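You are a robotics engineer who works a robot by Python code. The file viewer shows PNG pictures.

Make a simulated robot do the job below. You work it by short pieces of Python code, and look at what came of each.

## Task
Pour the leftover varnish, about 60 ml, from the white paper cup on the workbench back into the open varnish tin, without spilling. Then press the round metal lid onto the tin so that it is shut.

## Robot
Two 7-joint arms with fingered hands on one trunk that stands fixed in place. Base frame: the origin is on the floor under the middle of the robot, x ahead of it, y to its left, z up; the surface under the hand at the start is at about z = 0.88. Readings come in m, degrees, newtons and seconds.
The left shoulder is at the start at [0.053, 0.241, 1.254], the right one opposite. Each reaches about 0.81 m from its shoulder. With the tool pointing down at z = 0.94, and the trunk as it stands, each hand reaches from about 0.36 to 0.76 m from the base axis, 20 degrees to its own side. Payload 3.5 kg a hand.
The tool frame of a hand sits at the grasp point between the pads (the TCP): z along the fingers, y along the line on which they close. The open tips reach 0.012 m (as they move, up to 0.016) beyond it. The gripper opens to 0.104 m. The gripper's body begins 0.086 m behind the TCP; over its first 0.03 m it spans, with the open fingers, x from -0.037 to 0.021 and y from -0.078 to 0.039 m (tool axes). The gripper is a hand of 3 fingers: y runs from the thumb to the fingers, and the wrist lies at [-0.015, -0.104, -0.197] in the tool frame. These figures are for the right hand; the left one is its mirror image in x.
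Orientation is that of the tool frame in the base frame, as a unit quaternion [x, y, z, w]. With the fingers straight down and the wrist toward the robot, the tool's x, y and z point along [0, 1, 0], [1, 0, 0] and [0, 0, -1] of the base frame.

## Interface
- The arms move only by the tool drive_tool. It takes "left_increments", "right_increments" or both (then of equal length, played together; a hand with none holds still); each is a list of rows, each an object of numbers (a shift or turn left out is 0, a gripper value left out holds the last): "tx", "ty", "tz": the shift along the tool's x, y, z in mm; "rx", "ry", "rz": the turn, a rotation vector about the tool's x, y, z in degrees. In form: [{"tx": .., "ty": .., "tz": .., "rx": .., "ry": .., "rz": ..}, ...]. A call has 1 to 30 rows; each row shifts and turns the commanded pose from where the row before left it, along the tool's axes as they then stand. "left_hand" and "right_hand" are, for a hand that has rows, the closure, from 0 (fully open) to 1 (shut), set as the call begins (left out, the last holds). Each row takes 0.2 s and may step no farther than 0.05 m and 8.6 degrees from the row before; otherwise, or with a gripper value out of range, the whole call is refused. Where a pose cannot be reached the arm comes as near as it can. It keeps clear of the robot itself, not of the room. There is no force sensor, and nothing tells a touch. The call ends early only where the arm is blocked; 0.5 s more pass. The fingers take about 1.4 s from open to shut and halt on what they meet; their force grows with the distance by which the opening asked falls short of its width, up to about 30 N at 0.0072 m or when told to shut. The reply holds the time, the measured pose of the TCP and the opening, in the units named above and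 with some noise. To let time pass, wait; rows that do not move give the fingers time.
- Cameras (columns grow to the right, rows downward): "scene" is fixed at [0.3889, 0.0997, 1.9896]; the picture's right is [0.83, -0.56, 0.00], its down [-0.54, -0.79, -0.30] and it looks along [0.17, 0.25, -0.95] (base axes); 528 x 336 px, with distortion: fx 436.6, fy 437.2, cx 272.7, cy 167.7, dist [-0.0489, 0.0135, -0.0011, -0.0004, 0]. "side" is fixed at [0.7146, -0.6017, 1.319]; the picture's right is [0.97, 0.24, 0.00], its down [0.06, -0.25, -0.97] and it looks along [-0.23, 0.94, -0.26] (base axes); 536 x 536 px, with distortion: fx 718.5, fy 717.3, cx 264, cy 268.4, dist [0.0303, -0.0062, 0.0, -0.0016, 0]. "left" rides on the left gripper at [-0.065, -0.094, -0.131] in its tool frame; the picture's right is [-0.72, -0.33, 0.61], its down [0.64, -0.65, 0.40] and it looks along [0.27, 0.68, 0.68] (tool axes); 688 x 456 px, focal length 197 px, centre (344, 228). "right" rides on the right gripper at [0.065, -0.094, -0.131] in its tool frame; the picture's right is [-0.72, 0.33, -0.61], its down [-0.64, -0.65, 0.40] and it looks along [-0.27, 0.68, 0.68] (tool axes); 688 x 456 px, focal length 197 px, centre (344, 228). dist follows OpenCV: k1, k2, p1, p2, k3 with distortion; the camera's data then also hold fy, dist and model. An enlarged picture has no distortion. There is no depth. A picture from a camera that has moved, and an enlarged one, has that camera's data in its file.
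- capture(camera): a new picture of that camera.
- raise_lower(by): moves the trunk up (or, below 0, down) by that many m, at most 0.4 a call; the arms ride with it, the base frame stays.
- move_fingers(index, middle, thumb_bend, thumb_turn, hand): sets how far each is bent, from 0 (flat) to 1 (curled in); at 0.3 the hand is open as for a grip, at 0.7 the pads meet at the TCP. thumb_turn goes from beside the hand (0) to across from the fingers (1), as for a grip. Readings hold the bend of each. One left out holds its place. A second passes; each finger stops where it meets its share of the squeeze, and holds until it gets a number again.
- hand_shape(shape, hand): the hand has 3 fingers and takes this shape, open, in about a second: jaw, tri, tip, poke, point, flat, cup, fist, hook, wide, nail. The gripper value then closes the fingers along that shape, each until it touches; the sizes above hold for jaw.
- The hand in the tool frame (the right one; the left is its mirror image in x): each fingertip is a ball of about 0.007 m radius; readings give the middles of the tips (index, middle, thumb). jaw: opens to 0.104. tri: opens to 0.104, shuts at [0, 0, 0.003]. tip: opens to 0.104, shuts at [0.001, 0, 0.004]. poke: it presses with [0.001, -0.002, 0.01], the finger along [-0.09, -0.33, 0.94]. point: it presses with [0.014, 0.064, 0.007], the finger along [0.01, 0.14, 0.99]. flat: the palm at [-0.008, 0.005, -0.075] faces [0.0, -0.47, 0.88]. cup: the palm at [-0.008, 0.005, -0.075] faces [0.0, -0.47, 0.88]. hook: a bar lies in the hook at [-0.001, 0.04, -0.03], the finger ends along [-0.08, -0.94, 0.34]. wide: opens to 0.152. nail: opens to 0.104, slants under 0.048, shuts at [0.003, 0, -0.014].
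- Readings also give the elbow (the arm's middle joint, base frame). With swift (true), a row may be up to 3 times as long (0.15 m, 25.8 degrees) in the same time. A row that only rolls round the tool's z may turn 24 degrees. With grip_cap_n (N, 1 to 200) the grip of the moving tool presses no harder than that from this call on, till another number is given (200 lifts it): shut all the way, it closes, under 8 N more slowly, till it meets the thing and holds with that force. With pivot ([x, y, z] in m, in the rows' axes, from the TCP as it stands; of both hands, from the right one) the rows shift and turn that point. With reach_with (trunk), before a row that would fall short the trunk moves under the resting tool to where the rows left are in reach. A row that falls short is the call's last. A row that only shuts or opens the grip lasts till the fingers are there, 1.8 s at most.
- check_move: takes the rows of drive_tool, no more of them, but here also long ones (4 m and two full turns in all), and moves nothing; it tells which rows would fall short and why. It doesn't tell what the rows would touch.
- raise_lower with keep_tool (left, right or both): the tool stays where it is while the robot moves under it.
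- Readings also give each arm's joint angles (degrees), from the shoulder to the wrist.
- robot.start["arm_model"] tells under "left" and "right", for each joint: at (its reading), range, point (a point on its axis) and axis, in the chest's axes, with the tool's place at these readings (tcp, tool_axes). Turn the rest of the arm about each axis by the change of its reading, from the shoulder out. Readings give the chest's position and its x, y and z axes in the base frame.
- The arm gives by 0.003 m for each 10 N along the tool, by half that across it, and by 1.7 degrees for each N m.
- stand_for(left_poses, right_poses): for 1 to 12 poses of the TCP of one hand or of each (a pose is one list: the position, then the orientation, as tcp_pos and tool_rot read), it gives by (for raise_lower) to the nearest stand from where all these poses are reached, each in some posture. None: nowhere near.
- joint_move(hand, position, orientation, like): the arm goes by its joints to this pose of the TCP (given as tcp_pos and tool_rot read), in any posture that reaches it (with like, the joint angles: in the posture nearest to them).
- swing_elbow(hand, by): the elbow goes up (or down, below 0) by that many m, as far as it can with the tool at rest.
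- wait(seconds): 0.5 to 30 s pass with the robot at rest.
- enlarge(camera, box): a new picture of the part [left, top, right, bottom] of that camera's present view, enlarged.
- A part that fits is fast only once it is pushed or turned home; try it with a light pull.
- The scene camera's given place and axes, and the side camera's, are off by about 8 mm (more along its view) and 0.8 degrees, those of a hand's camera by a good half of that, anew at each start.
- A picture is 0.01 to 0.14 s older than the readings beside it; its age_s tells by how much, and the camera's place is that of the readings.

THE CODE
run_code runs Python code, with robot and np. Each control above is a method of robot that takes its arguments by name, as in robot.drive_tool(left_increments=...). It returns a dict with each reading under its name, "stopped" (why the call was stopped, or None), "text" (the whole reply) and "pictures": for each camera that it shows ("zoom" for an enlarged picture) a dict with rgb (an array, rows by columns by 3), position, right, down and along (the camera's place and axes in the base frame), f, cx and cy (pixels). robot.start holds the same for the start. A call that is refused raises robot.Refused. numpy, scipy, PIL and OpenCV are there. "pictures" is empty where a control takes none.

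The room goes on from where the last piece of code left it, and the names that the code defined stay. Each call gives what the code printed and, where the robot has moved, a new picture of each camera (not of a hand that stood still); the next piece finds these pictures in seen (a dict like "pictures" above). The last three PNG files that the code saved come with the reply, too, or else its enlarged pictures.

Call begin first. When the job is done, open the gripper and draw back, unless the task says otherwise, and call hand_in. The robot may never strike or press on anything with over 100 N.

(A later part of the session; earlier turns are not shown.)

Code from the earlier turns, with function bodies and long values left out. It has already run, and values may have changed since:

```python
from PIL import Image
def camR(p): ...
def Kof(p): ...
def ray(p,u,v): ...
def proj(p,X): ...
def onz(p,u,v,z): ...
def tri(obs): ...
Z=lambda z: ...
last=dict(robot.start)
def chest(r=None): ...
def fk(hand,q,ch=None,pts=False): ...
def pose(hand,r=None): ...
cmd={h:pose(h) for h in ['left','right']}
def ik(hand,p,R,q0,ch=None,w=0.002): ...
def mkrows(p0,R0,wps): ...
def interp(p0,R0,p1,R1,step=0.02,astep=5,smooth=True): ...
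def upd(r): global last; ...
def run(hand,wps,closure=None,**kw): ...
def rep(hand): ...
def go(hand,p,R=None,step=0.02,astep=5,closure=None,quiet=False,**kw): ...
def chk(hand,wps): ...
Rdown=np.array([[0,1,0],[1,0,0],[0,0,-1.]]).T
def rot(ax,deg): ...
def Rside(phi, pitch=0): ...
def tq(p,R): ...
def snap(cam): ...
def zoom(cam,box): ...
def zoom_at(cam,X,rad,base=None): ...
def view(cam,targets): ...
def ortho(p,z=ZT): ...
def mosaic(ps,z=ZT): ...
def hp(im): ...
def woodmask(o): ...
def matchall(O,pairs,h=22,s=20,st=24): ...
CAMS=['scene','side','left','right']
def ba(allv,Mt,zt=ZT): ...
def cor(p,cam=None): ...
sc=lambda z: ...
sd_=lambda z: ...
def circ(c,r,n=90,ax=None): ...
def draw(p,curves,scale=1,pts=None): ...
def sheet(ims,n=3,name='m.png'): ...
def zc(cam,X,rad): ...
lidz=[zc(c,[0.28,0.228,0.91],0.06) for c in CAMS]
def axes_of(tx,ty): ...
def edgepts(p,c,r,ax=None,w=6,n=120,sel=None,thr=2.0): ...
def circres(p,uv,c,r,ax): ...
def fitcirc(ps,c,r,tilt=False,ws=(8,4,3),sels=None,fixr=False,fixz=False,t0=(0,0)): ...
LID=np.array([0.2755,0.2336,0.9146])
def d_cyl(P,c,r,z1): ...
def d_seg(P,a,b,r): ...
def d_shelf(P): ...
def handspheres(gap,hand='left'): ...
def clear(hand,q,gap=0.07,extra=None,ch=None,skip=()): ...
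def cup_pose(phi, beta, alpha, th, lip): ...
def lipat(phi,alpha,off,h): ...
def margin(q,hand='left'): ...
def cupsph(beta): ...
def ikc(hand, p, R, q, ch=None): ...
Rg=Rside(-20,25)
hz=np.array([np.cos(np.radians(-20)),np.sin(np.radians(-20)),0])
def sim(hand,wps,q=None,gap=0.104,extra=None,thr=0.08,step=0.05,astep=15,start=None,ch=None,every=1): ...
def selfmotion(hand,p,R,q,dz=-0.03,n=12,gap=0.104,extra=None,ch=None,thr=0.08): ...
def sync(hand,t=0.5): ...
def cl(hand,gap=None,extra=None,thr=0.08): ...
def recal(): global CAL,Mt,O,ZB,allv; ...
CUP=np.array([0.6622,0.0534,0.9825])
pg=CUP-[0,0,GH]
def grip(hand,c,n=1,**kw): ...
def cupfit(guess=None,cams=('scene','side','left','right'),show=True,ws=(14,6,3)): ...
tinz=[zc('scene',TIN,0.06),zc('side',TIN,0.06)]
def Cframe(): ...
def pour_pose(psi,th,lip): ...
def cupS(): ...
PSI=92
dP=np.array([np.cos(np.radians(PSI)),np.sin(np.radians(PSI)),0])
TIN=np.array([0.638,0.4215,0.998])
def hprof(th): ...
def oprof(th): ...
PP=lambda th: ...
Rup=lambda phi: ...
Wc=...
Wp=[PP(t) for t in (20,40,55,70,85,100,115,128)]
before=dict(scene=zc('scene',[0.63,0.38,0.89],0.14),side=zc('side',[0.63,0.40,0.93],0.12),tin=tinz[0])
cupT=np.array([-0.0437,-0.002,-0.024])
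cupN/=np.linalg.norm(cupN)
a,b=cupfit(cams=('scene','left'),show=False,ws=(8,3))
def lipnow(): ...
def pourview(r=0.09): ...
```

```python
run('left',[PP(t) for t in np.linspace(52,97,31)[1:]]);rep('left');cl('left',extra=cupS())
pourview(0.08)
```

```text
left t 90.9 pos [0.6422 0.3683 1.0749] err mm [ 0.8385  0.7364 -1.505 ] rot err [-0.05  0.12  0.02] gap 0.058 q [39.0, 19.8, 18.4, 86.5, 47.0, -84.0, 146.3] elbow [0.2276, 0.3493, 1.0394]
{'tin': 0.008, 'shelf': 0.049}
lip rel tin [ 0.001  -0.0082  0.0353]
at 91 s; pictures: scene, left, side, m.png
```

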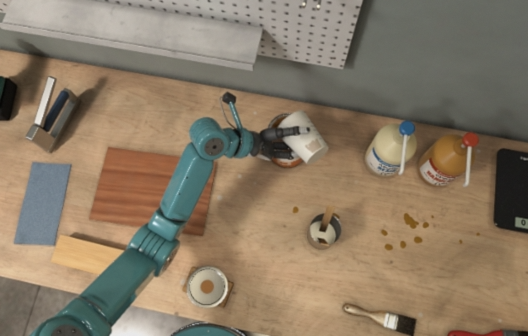

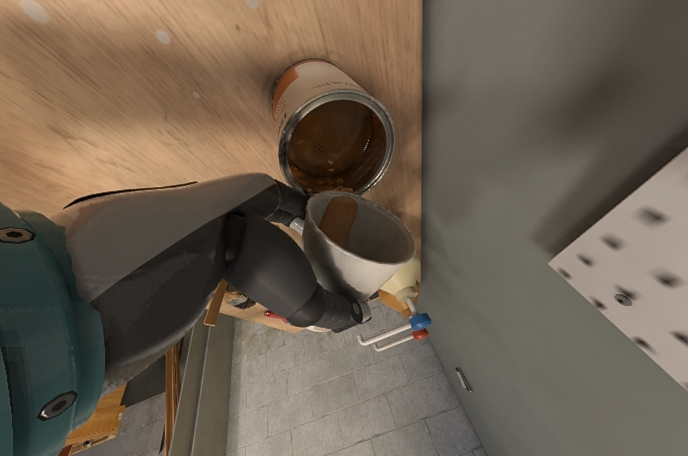

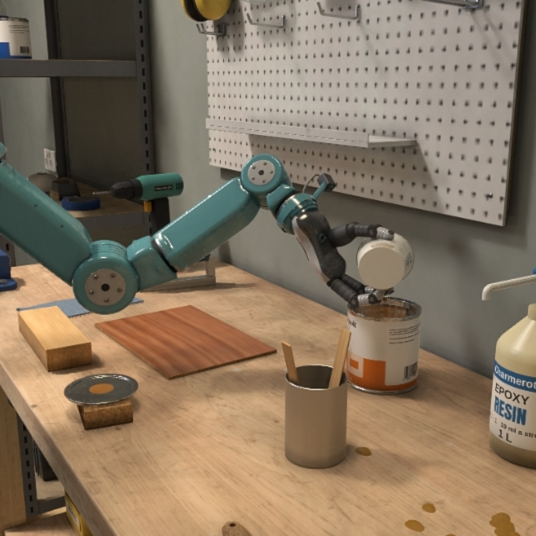

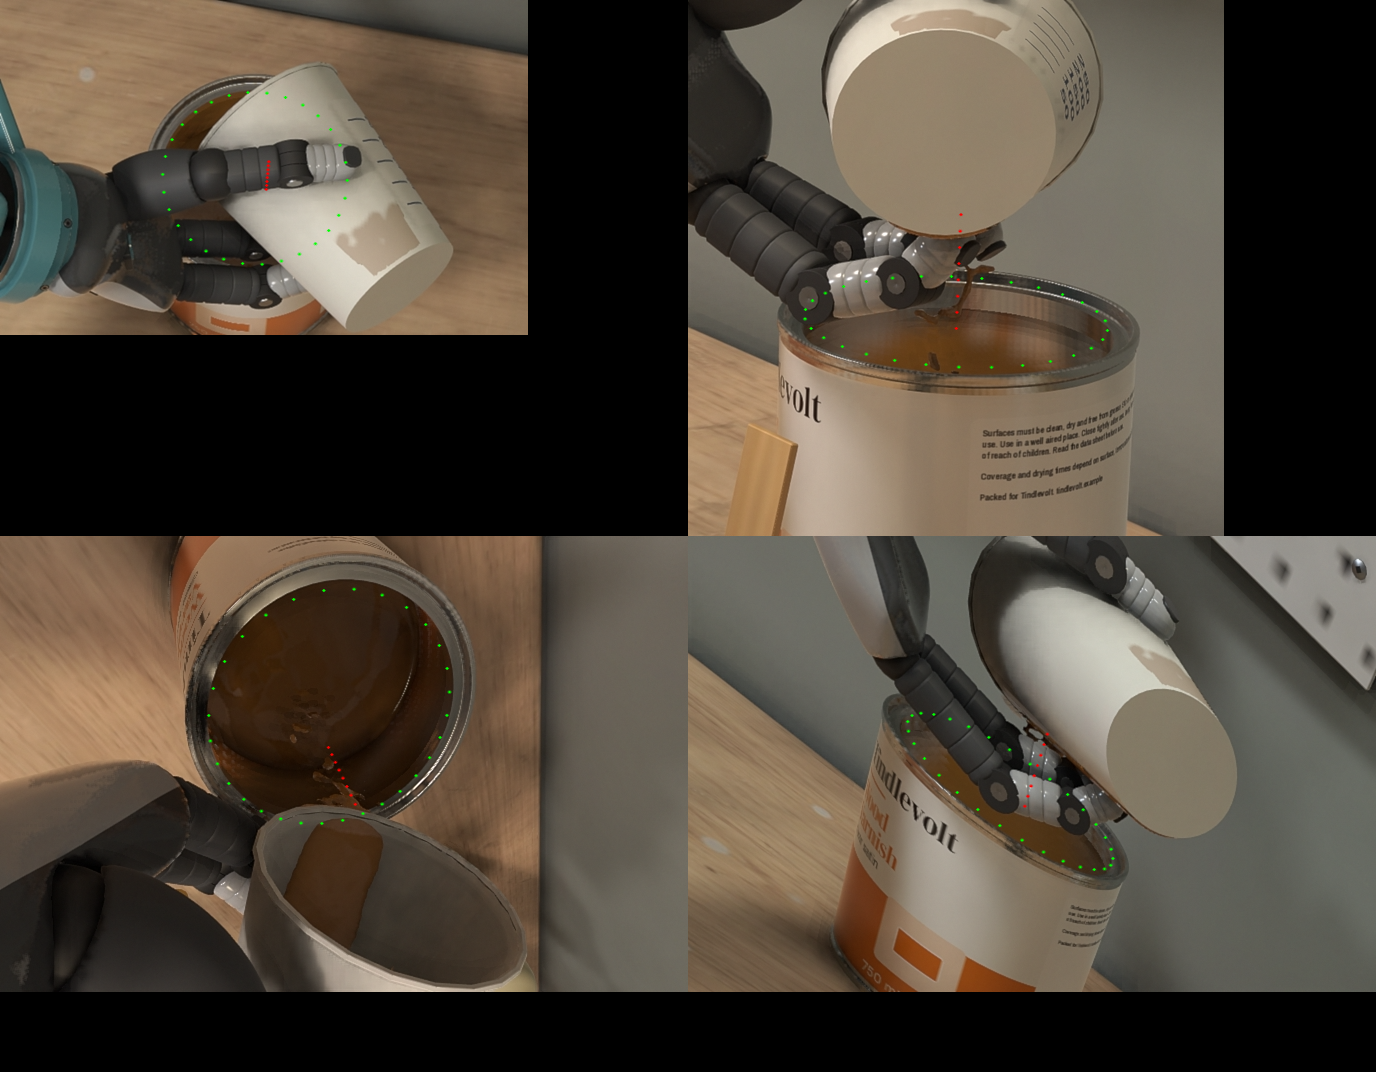

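```python
run('left',[PP(t) for t in np.linspace(97,125,21)[1:]]);rep('left');cl('left',extra=cupS())
fr=[]
for t in (0.5,3,5,8):
    upd(robot.wait(seconds=t));fr.append(zc('left',lipnow()-[0,0,0.0],0.07)['rgb'])
print(last['left_finger_gap'],lipnow()-TIN)
sheet(fr,2)
```

```text
left t 97.7 pos [0.6403 0.3968 1.0824] err mm [-0.05    0.2695  0.0497] rot err [ 0.1  -0.22 -0.11] gap 0.058 q [42.0, 18.2, 31.6, 72.6, 63.4, -85.8, 146.5] elbow [0.2443, 0.3481, 1.0423]
{'tin': 0.012, 'wall': 0.074}
0.058 [ 0.0003 -0.0043  0.0264]
at 114 s; pictures: scene, left, side, m.png
```

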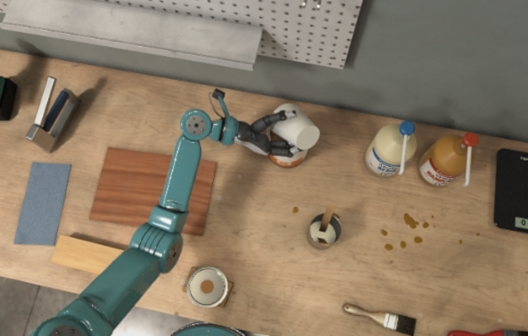

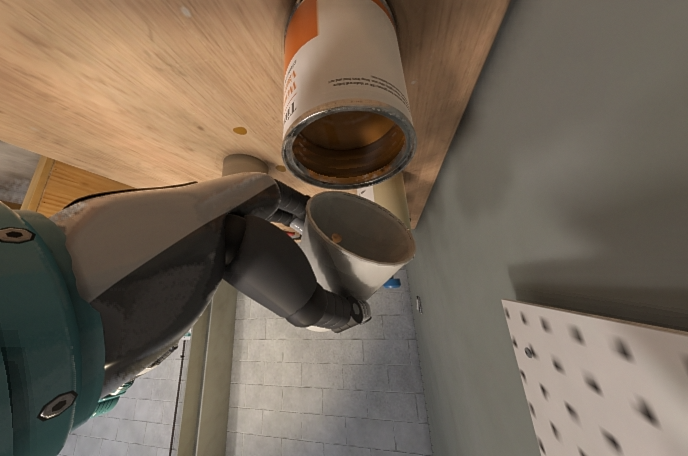

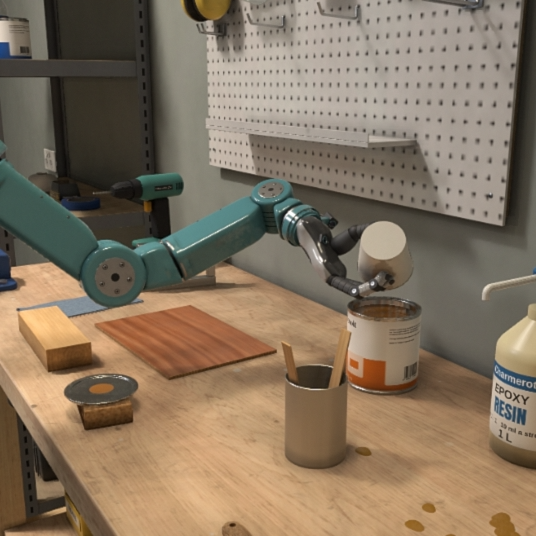

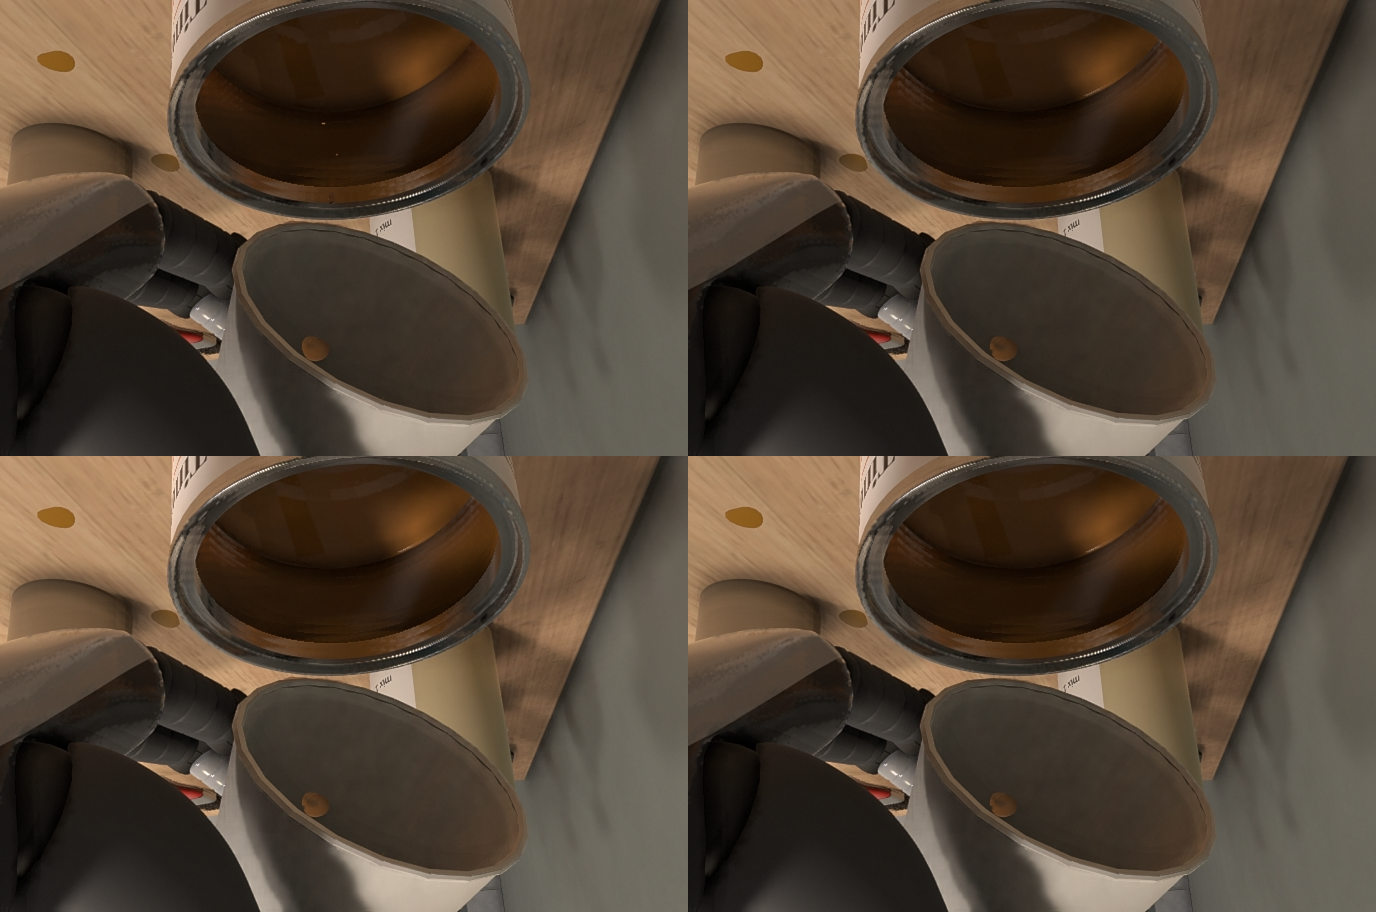

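```python
upd(robot.wait(seconds=6))
run('left',[PP(t) for t in np.linspace(125,55,29)[1:]]);upd(robot.wait(seconds=1.5))
run('left',[PP(t) for t in np.linspace(55,0,19)[1:]]);rep('left');cl('left',extra=cupS())
go('left',*Wc[3],step=0.01)
a,b=cupfit(cams=('scene','side','left'),ws=(8,3))
```

```text
left t 131.8 pos [0.6421 0.3568 1.1071] err mm [ 0.329   0.9609 -1.1008] rot err [-0.25 -0.03 -0.15] gap 0.058 q [45.9, 30.7, -31.3, 100.4, -17.3, -90.8, 132.6] elbow [0.2459, 0.383, 1.0681]
{'tin': 0.056}
left t 132.6 pos [0.6406 0.3564 1.1214] err mm [-1.0539  1.5168 -2.2179] rot err [ 0.28 -0.19 -0.15] gap 0.058 q [48.1, 31.3, -31.8, 101.2, -15.7, -92.7, 131.7] elbow [0.2514, 0.3826, 1.076]
c [0.6383 0.3536 1.1725] r 0.0395 tilt [0.12 0.6 ] n [97, 118, 68] med mm 0.18
in tool [-0.0444 -0.0022 -0.0254] [-0.8952  0.0082 -0.4456] change [-0.7199 -0.1572 -1.3632] 0.7
at 133 s; pictures: scene, left, side, m.png
```

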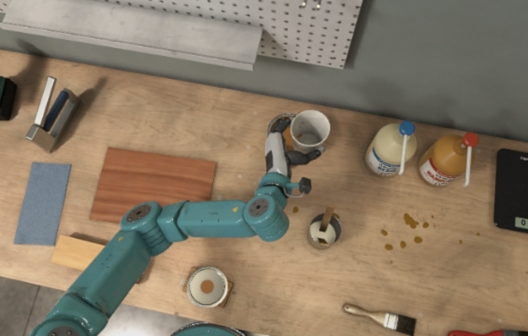

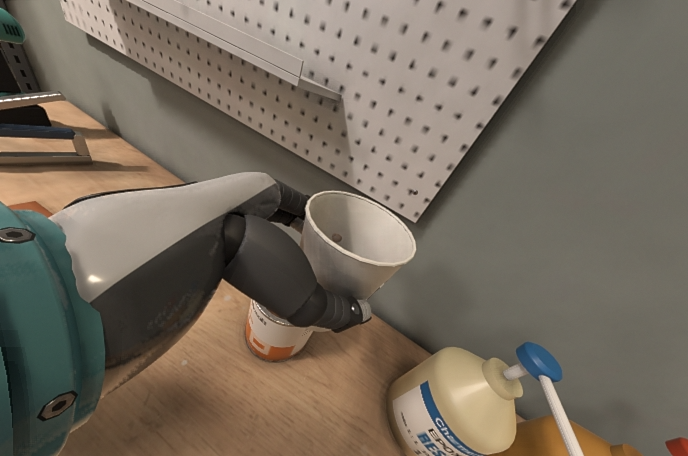

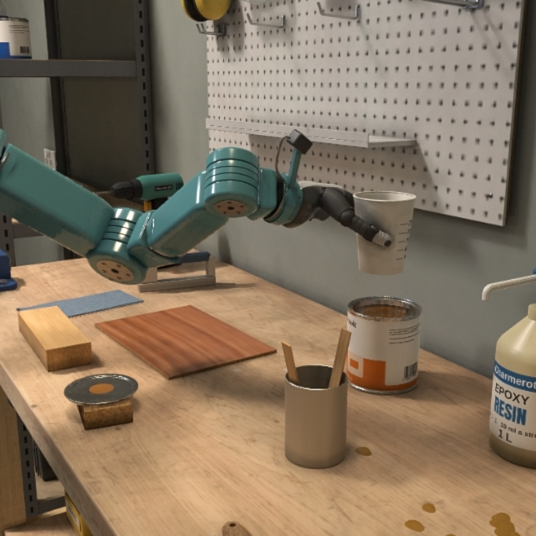

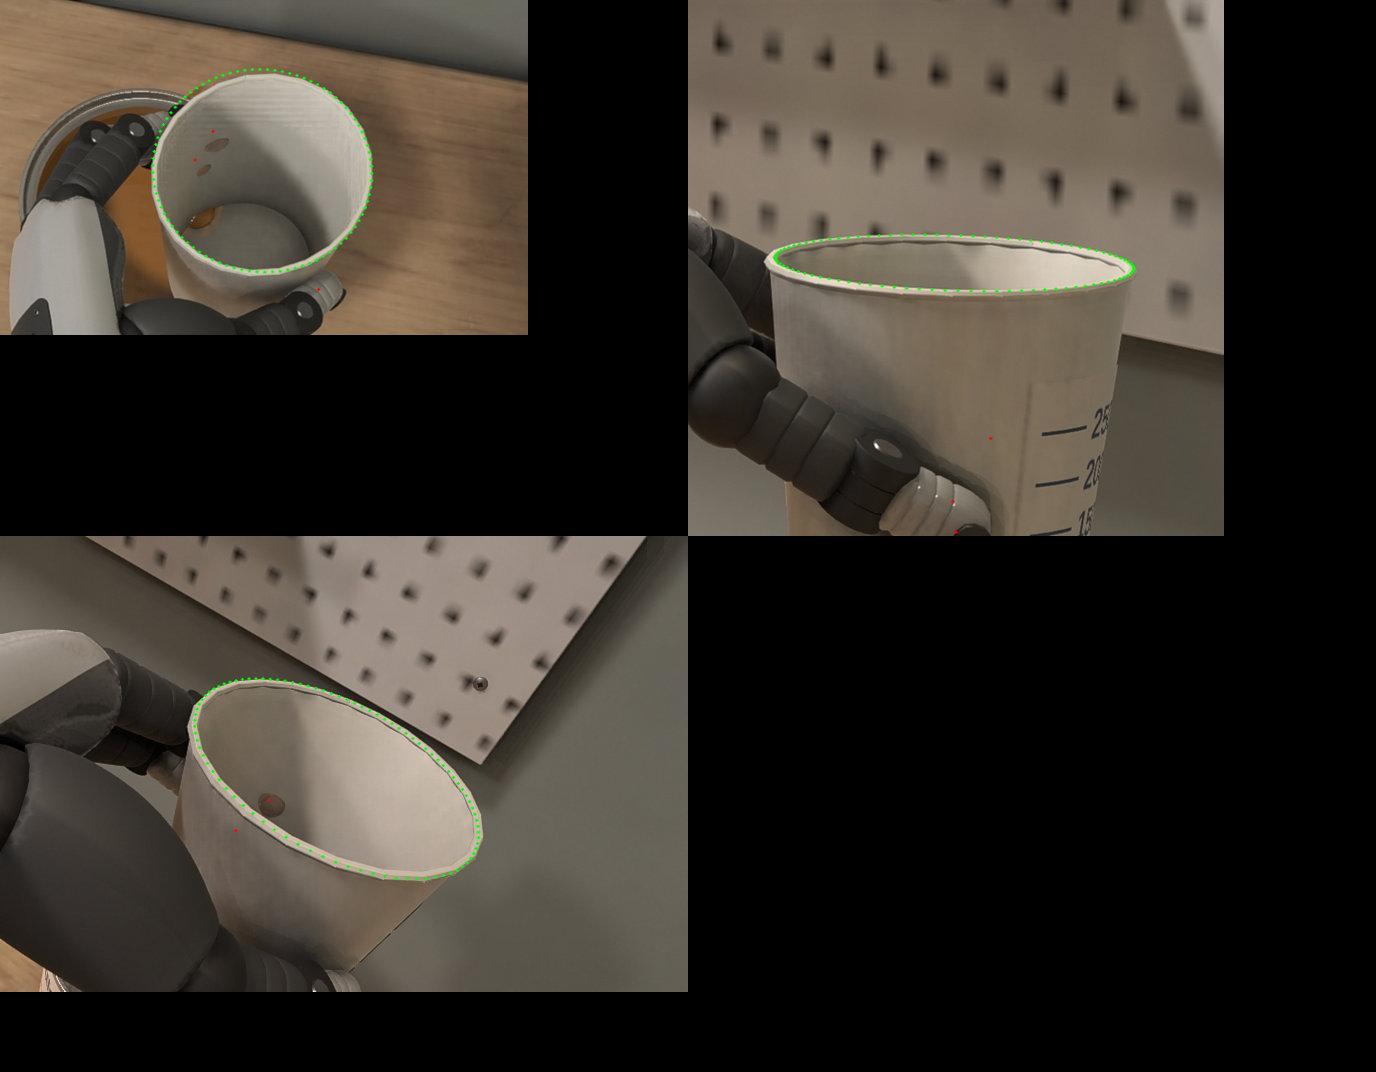

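```python
cupT=np.array([-0.044,-0.002,-0.0248]);cupN=np.array([-0.893,0.014,-0.450]);cupN/=np.linalg.norm(cupN)
Rb=Rup(-20);pb=CUP-Rb@cupT
Wb=[(np.array([0.635,0.2,1.135]),Rup(-12)),(np.array([0.65,0.07,1.125]),Rb),(pb+[0,0,0.1],Rb),(pb+[0,0,0.012],Rb)]
r=chk('left',Wb+[(pb,Rb)])
if 'every row' in r['text']:
    for w in Wb:
        go('left',*w,step=0.018,astep=3);cl('left',extra=cupS(),thr=0.06)
    upd(robot.wait(seconds=0.5));a,b=cupfit(ws=(8,3))
```

```text
every row is in reach
left fingertips at the last pose, as now bent (base frame): [[0.683, 0.085, 0.935], [0.675, 0.088, 0.92], [0.654, 0.018, 0.928]]
left t 136.0 pos [0.635  0.1994 1.1319] err mm [ 0.  -0.6 -3.1] rot err [-0.09 -0.   -0.11] gap 0.058 q [51.2, 19.0, -41.0, 105.0, -18.7, -95.8, 128.9] elbow [0.2753, 0.32, 1.0679]
{'sticks': 0.039}
left t 138.5 pos [0.6492 0.0694 1.1237] err mm [-0.8 -0.6 -1.3] rot err [ 0.17 -0.08  0.18] gap 0.058 q [55.8, 4.2, -48.9, 92.0, -22.8, -92.4, 131.5] elbow [0.2995, 0.2436, 1.0801]
{}
left t 140.6 pos [0.6639 0.058  1.0306] err mm [-1.4305  2.8596 -1.4797] rot err [ 0.14 -0.07  0.03] gap 0.058 q [50.8, 2.8, -53.7, 79.2, -27.8, -81.3, 142.8] elbow [0.2804, 0.2332, 1.0519]
{'sticks': 0.037}
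left t 142.6 pos [0.6649 0.0569 0.9451] err mm [-0.4305  1.7596  1.0203] rot err [ 0.14 -0.07  0.03] gap 0.058 q [46.7, 0.9, -57.1, 66.2, -33.8, -71.7, 154.2] elbow [0.2642, 0.2224, 1.0372]
{'table': 0.013, 'can': 0.026, 'sticks': 0.035}
c [0.6609 0.0549 0.9943] r 0.0394 tilt [ 0.48 -0.19] n [91, 78, 89, 99] med mm 0.28
in tool [-0.0439 -0.0018 -0.026 ] [-0.8931  0.0078 -0.4499] change [ 0.1457  0.1532 -1.192 ] 0.4
at 143 s; pictures: scene, left, side, m.png
```

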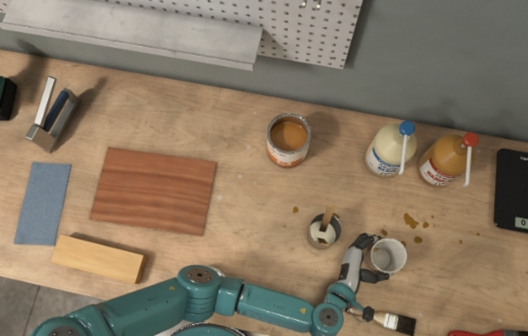

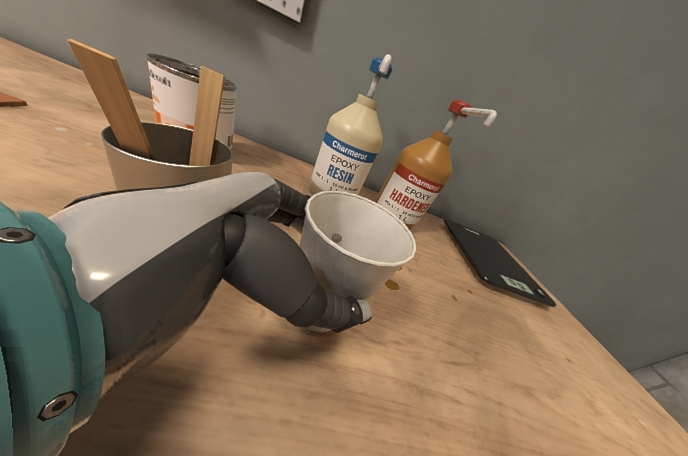

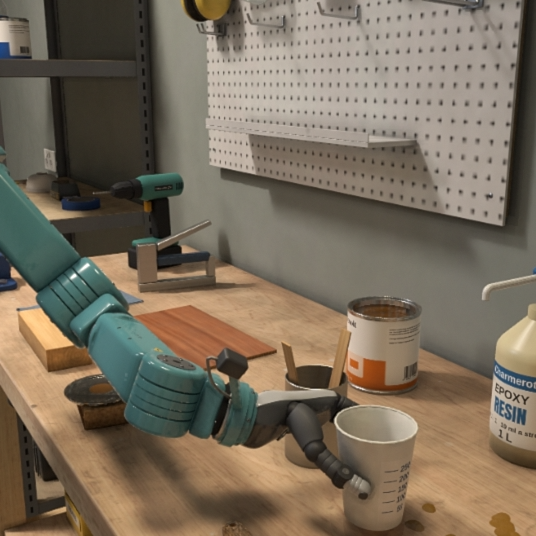

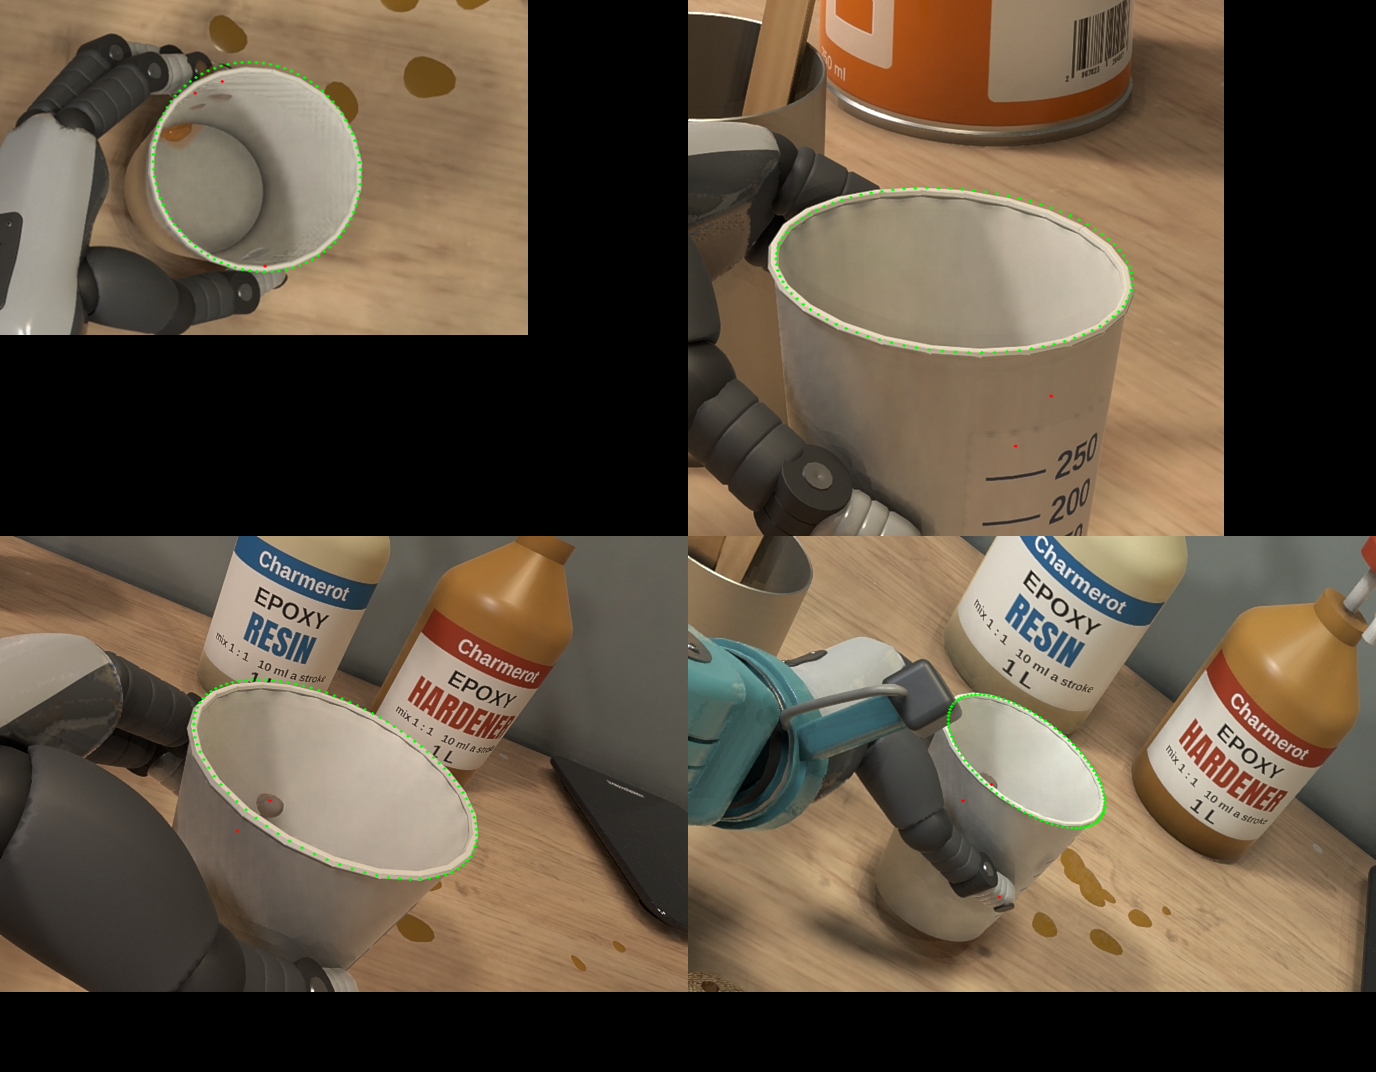

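```python
go('left',cmd['left'][0]-[0,0,0.0125],step=0.003);upd(robot.wait(seconds=0.5));rep('left')
grip('left',0.36,n=3);grip('left',0.25,n=2);grip('left',0.0)
upd(robot.wait(seconds=0.5));rep('left')
ps=[zc(c,pg+[0,0,0.015],0.08) for c in CAMS]
co=fitcirc(ps,CUP,0.04,tilt=True)
sheet([draw(p,[circ(CUP,0.04)]) for p in ps],2)
```

```text
left t 144.7 pos [0.6656 0.0566 0.9302] err mm [ 0.2695  1.4596 -1.3797] rot err [ 0.14 -0.07  0.03] gap 0.0579 q [46.2, 0.2, -57.4, 63.2, -35.0, -69.9, 156.3] elbow [0.2648, 0.2196, 1.0372]
left t 145.2 pos [0.6656 0.0565 0.9301] err mm [ 0.2695  1.3596 -1.4797] rot err [ 0.17 -0.08  0.18] gap 0.0579 q [46.2, 0.2, -57.4, 63.2, -35.0, -69.9, 156.3] elbow [0.2648, 0.2196, 1.0372]
gap 0.0657 bend [0.45, 0.45, 0.44, 0.99] tips [[-0.0064, 0.04, 0.0037], [0.0107, 0.0399, 0.0044], [0.0004, -0.041, 0.0033]] None
gap 0.0777 bend [0.4, 0.4, 0.4, 0.99] tips [[-0.0057, 0.0461, 0.0032], [0.011, 0.046, 0.0039], [-0.0003, -0.0477, 0.0029]] None
gap 0.0968 bend [0.31, 0.3, 0.33, 0.98] tips [[-0.006, 0.0572, 0.0033], [0.0107, 0.0588, 0.0042], [0.0001, -0.058, 0.0023]] None
left t 148.9 pos [0.6657 0.0564 0.9299] err mm [ 0.3695  1.2596 -1.6797] rot err [ 0.17 -0.08  0.18] gap 0.0967 q [46.2, 0.2, -57.4, 63.1, -35.0, -69.9, 156.3] elbow [0.2648, 0.2196, 1.0372]
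c [0.6611 0.0572 0.9819] r 0.0406 tilt [-0.19  0.28] n [102, 93, 113, 88] med mm 0.28
at 149 s; pictures: scene, left, side, m.png
```

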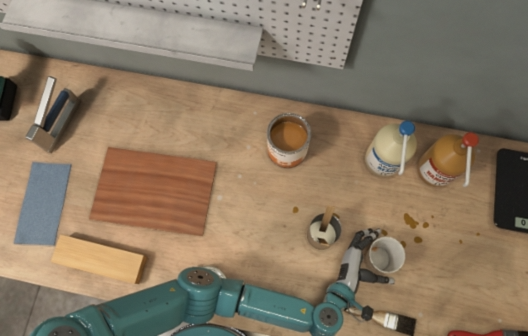

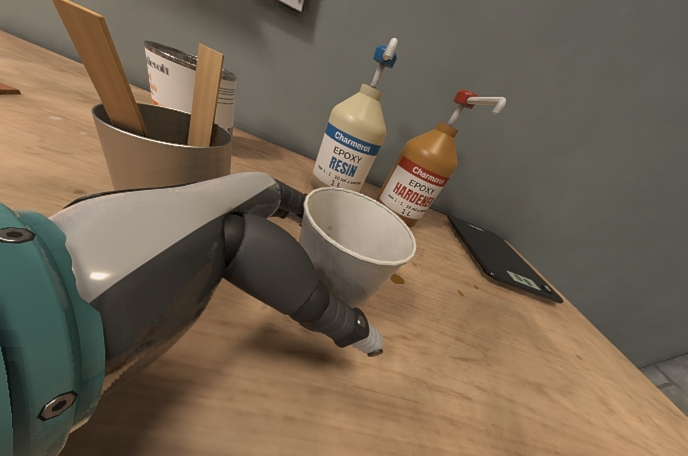

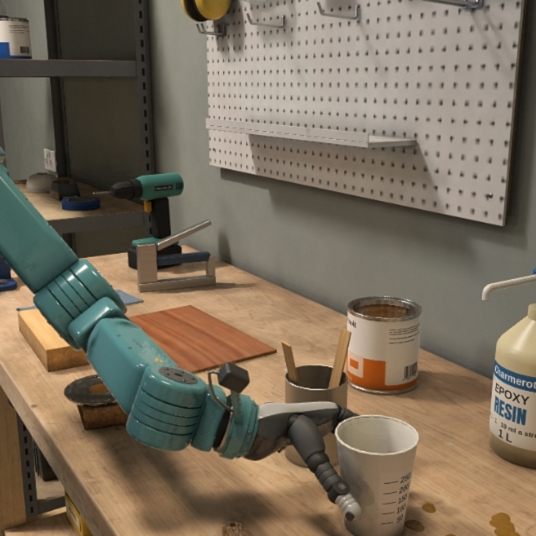

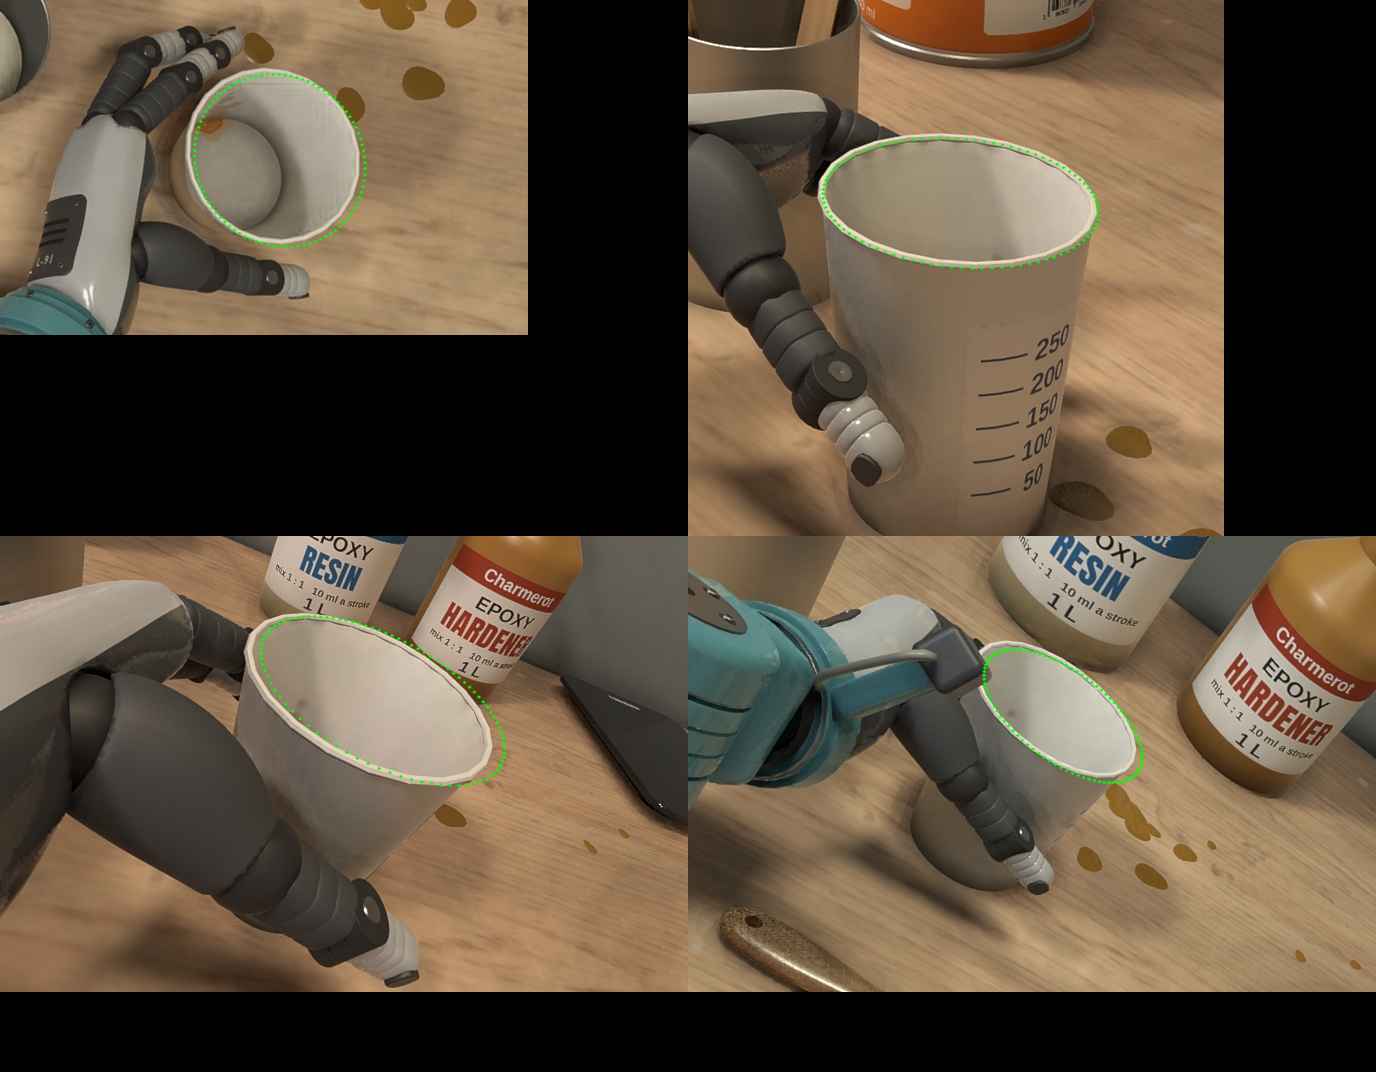

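```python
grip('left',0.0,n=3,grip_cap_n=20)
CUP2=co[:3].copy()
p1=np.r_[CUP2[:2],0.932]-hz*0.014
go('left',p1,Rg,step=0.004)
go('left',p1+[0,0,0.09],Rg,step=0.01);cl('left')
go('left',[0.64,0.06,1.11],Rg,step=0.02);cl('left')
upd(robot.wait(seconds=0.5))
after=dict(scene=zc('scene',[0.63,0.38,0.89],0.14),side=zc('side',[0.63,0.40,0.93],0.12),tin=zc('scene',TIN,0.06))
sheet([before['scene']['rgb'],after['scene']['rgb'],before['tin']['rgb'],after['tin']['rgb']],2)
```

```text
gap 0.0967 bend [0.3, 0.3, 0.33, 0.98] tips [[-0.0062, 0.0586, 0.003], [0.0107, 0.0588, 0.0042], [0.0001, -0.058, 0.0023]] None
left t 153.6 pos [0.6484 0.0622 0.9296] err mm [ 0.4931  0.2524 -2.4   ] rot err [-0.05 -0.11 -0.09] gap 0.0967 q [42.8, 3.2, -57.5, 69.9, -36.8, -71.4, 157.5] elbow [0.2504, 0.2322, 1.0223]
left t 156.6 pos [0.6469 0.064  1.0214] err mm [-1.0069  2.0524 -0.6   ] rot err [-0.05 -0.11 -0.09] gap 0.0967 q [47.3, 5.3, -54.6, 84.2, -29.8, -81.6, 145.4] elbow [0.2661, 0.2416, 1.0408]
{'can': 0.044, 'sticks': 0.02, 'lid': 0.07}
left t 158.4 pos [0.6374 0.0609 1.1072] err mm [-2.6  0.9 -2.8] rot err [-0.05 -0.11 -0.09] gap 0.0967 q [53.0, 4.2, -50.4, 93.4, -25.5, -91.5, 134.9] elbow [0.2902, 0.2424, 1.0629]
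{}
at 159 s; pictures: scene, left, side, m.png
```

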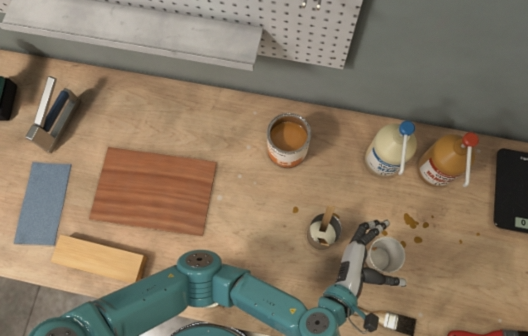

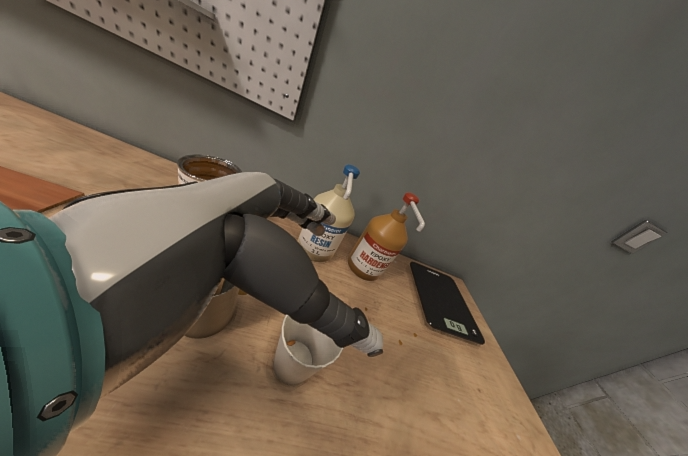

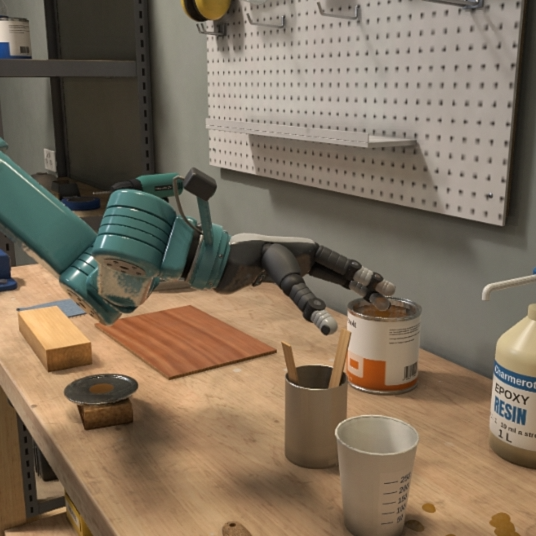

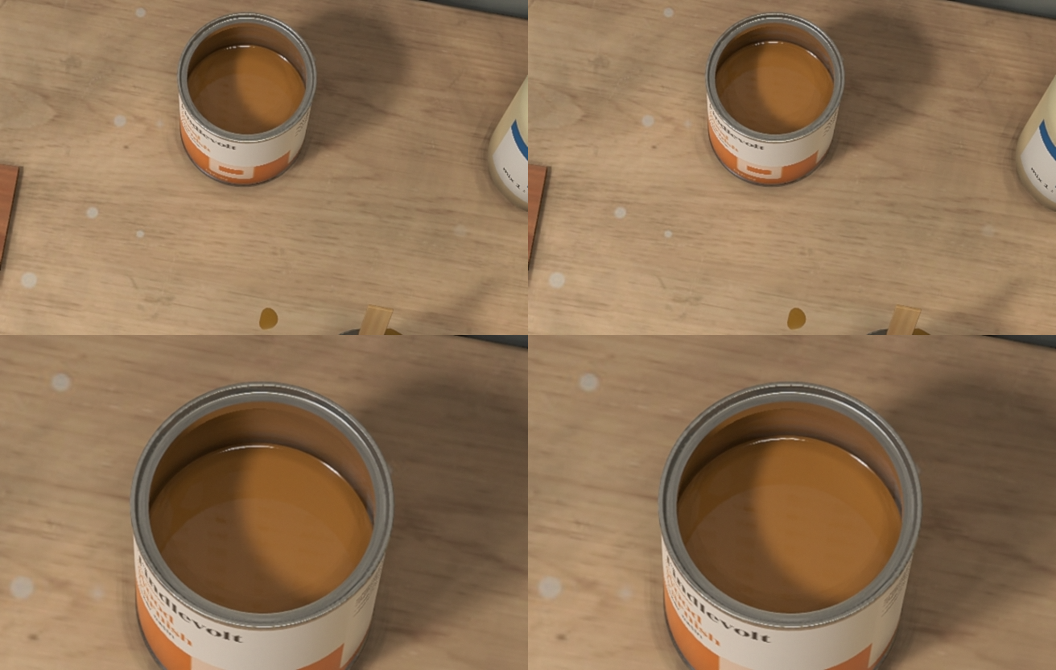

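```python
p=cor(lidz[0],'scene') if False else zc('scene',LID,0.07)
Image.fromarray(p['rgb']).save('m.png')
for u,v in [(167,39),(100,183),(345,283),(406,135)]:print(onz(lidz[0],u,v,0.905))
cp,cR=chest()
def Rd(phi,lean=0): return rot('z',phi)@rot('y',-lean)@Rdown
for dz in (0,0.1,0.15,0.2):
    ch=(cp+[0,0,dz],cR)
    for phi in (10,34):
        out=[]
        for P in (LID+[0,0,0.003],LID+[0,0,0.08],TIN+[0,0,0.01]):
            q,e,a=ikc('left',P,Rd(phi),np.array([-10,70,20,120,60,-60,70.]),ch);q,e,a=ikc('left',P,Rd(phi),q,ch)
            out.append((q.round(0),round(e,3),fk('left',q,ch,pts=True)[2][3].round(2)))
        print(dz,phi,*out,sep='\n   ')
for phi in (0,20,34):
    print(phi,robot.stand_for(left_poses=[tq(LID+[0,0,0.003],Rd(phi)),tq(LID+[0,0,0.07],Rd(phi)),tq(TIN+[0,0,0.01],Rd(10))])['text'])
```

```text
[0.2716 0.2943 0.905 ]
[0.2195 0.2601 0.905 ]
[0.2821 0.1715 0.905 ]
[0.3334 0.2067 0.905 ]
0
   10
   (array([  9.,  48., -41., 143.,   8., -98.,  66.]), np.float64(0.048), array([0.09, 0.45, 1.04]))
   (array([  48.,   53.,  -53.,  143.,   48., -111.,   80.]), np.float64(0.057), array([0.2 , 0.47, 1.12]))
   (array([ 66.,  46., -45.,  68.,  49., -67.,  22.]), np.float64(0.0), array([0.26, 0.44, 1.16]))
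0
   34
   (array([ -10.,    9.,  -27.,  143.,  -37., -109.,   46.]), np.float64(0.028), array([0.  , 0.27, 0.96]))
   (array([  93.,   39., -106.,  143.,   63., -114.,  140.]), np.float64(0.043), array([0.3 , 0.41, 1.24]))
   (array([ 66.,  41., -45.,  69.,  32., -79.,  49.]), np.float64(0.0), array([0.27, 0.42, 1.15]))
0.1
   10
   (array([-21.,  40., -28., 137., -14., -73.,  60.]), np.float64(0.0), array([-0.03,  0.43,  1.13]))
   (array([ -6.,  44., -33., 143.,  -3., -89.,  61.]), np.float64(0.037), array([0.03, 0.44, 1.13]))
   (array([ 51.,  36., -28.,  59.,  36., -60.,  13.]), np.float64(0.0), array([0.25, 0.41, 1.2 ]))
0.1
   34
   (array([-19.,  26., -29., 135., -26., -89.,  70.]), np.float64(0.0), array([-0.04,  0.36,  1.09]))
   (array([  -5.,   28.,  -37.,  143.,  -24., -111.,   68.]), np.float64(0.019), array([0.03, 0.37, 1.08]))
   (array([ 53.,  32., -31.,  61.,  19., -69.,  44.]), np.float64(0.0), array([0.26, 0.39, 1.2 ]))
0.15
   10
   (array([-22.,  36., -29., 127., -18., -64.,  61.]), np.float64(0.0), array([-0.04,  0.41,  1.17]))
   (array([-19.,  42., -28., 142., -12., -78.,  60.]), np.float64(0.0), array([-0.02,  0.43,  1.18]))
   (array([ 50.,  31., -25.,  51.,  34., -52.,   9.]), np.float64(0.0), array([0.26, 0.39, 1.23]))
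0.15
   34
   (array([-19.,  26., -31., 125., -28., -80.,  76.]), np.float64(0.0), array([-0.04,  0.36,  1.14]))
   (array([-17.,  28., -31., 140., -25., -95.,  70.]), np.float64(0.0), array([-0.03,  0.37,  1.14]))
   (array([ 51.,  28., -29.,  52.,  15., -61.,  43.]), np.float64(0.0), array([0.26, 0.37, 1.23]))
0.2
   10
   (array([-23.,  29., -26., 115., -21., -53.,  58.]), np.float64(0.0), array([-0.05,  0.38,  1.2 ]))
   (array([-21.,  39., -29., 132., -16., -69.,  61.]), np.float64(0.0), array([-0.03,  0.42,  1.22]))
   (array([ 51.,  26., -22.,  36.,  33., -43.,   2.]), np.float64(0.0), array([0.27, 0.36, 1.28]))
0.2
   34
   (array([-17.,  25., -33., 114., -30., -73.,  82.]), np.float64(0.0), array([-0.03,  0.35,  1.19]))
   (array([-19.,  27., -30., 130., -27., -85.,  73.]), np.float64(0.0), array([-0.04,  0.36,  1.19]))
   (array([ 51.,  23., -27.,  39.,  11., -50.,  42.]), np.float64(0.0), array([0.27, 0.35, 1.28]))
0 by: None
20 by: None
34 by: None
at 163 s; pictures: scene, side, m.png
```

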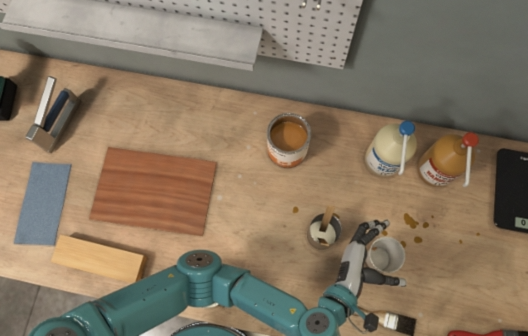

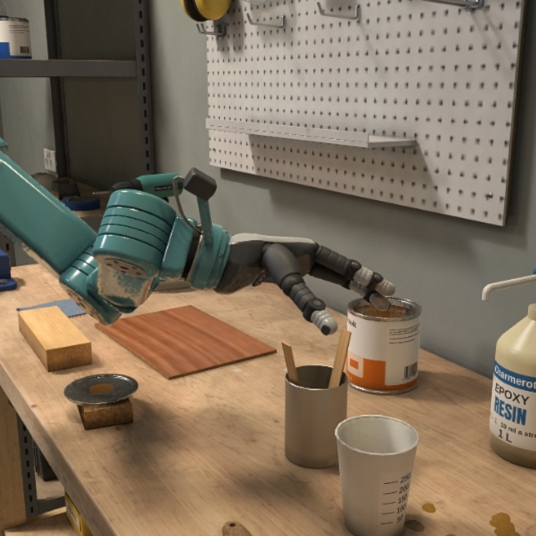

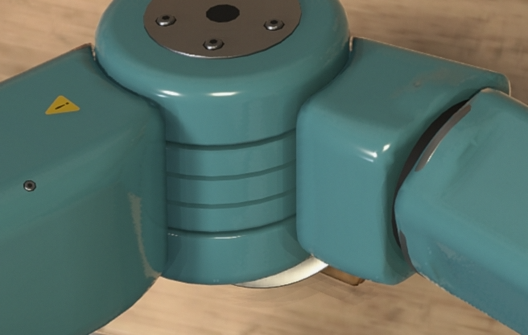

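```python
for phi in (-90,-60,-30,-10,0,15,34,60,90,120,180,-146,-120):
    print(phi,'lid',robot.stand_for(left_poses=[tq(LID+[0,0,0.003],Rd(phi))])['text'],'| lid+hover',robot.stand_for(left_poses=[tq(LID+[0,0,0.003],Rd(phi)),tq(LID+[0,0,0.04],Rd(phi))])['text'],'| tin',robot.stand_for(left_poses=[tq(TIN+[0,0,0.01],Rd(phi))])['text'],'| right lid',robot.stand_for(right_poses=[tq(LID+[0,0,0.003],Rd(phi))])['text'],'| right tin',robot.stand_for(right_poses=[tq(TIN+[0,0,0.01],Rd(phi))])['text'])
```

```text
-90 lid by: 0.0 | lid+hover by: 0.0 | tin by: None | right lid by: None | right tin by: None
-60 lid by: 0.0 | lid+hover by: 0.1 | tin by: None | right lid by: None | right tin by: None
-30 lid by: 0.1 | lid+hover by: 0.1 | tin by: -0.2 | right lid by: None | right tin by: None
-10 lid by: 0.1 | lid+hover by: 0.1 | tin by: -0.2 | right lid by: None | right tin by: None
0 lid by: 0.1 | lid+hover by: 0.1 | tin by: -0.2 | right lid by: None | right tin by: None
15 lid by: 0.1 | lid+hover by: 0.1 | tin by: -0.2 | right lid by: None | right tin by: None
34 lid by: 0.1 | lid+hover by: 0.1 | tin by: -0.2 | right lid by: 0.1 | right tin by: None
60 lid by: 0.1 | lid+hover by: 0.1 | tin by: -0.2 | right lid by: 0.1 | right tin by: None
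90 lid by: 0.2 | lid+hover by: 0.2 | tin by: -0.2 | right lid by: -0.2 | right tin by: None
120 lid by: 0.0 | lid+hover by: 0.0 | tin by: None | right lid by: 0.1 | right tin by: None
180 lid by: 0.0 | lid+hover by: 0.0 | tin by: None | right lid by: None | right tin by: None
-146 lid by: 0.0 | lid+hover by: 0.0 | tin by: None | right lid by: None | right tin by: None
-120 lid by: 0.0 | lid+hover by: 0.0 | tin by: None | right lid by: None | right tin by: None
at 166 s; pictures: scene, side
```

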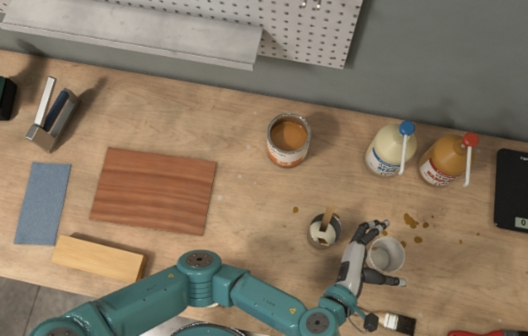

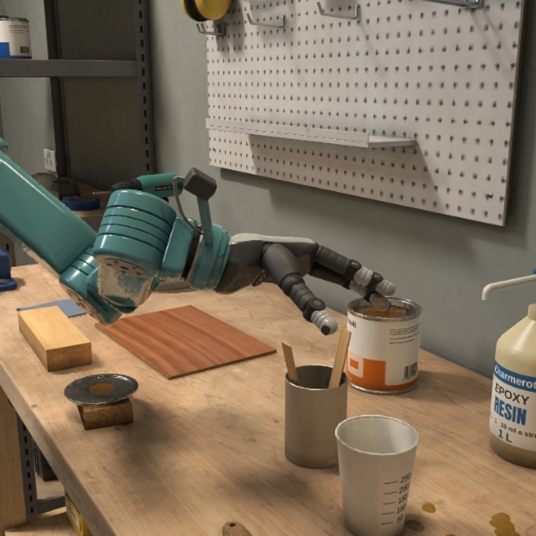

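```python
sync('left')
W=[(np.array([0.61,0.19,1.13]),Rside(-20,25)),(np.array([0.53,0.33,1.10]),Rd(20))]
q=sim('left',W)
r=chk('left',W+[(TIN+[0,0,0.07],Rd(20)),(TIN+[0,0,0.0],Rd(20))])
```

```text
[0.628 0.104 1.115] [ 48.   8. -44. 102. -25. -91. 129.] e 0.0 elb [0.27 0.27 1.05] {'sticks': 0.074, 'lid': 0.076}
[0.619 0.147 1.122] [ 44.  12. -37. 109. -24. -90. 123.] e 0.0 elb [0.26 0.29 1.03] {'sticks': 0.065, 'lid': 0.064}
[0.61 0.19 1.13] [ 40.  15. -30. 115. -21. -89. 117.] e 0.0 elb [0.24 0.31 1.03] {'sticks': 0.075, 'lid': 0.057}
[0.597 0.213 1.125] [ 41.  21. -26. 118.  -8. -91. 103.] e 0.0 elb [0.24 0.34 1.04] {'sticks': 0.071, 'lid': 0.074}
[0.583 0.237 1.12 ] [ 43.  28. -24. 119.   5. -95.  92.] e 0.0 elb [0.24 0.37 1.06] {'sticks': 0.068}
[0.57  0.26  1.115] [ 47.  35. -24. 119.  17. -97.  83.] e 0.0 elb [0.24 0.41 1.08] {}
[0.557 0.283 1.11 ] [ 52.  43. -28. 116.  29. -98.  75.] e 0.0 elb [0.24 0.44 1.11] {}
[0.543 0.307 1.105] [ 59.  49. -34. 113.  39. -98.  66.] e 0.0 elb [0.24 0.46 1.15] {}
[0.53 0.33 1.1 ] [ 66.  53. -43. 109.  46. -98.  56.] e 0.0 elb [0.23 0.47 1.18] {}
every row is in reach
left fingertips at the last pose, as now bent (base frame): [[0.697, 0.436, 0.997], [0.691, 0.452, 0.996], [0.584, 0.402, 0.998]]
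at 170 s; pictures: scene, side
```

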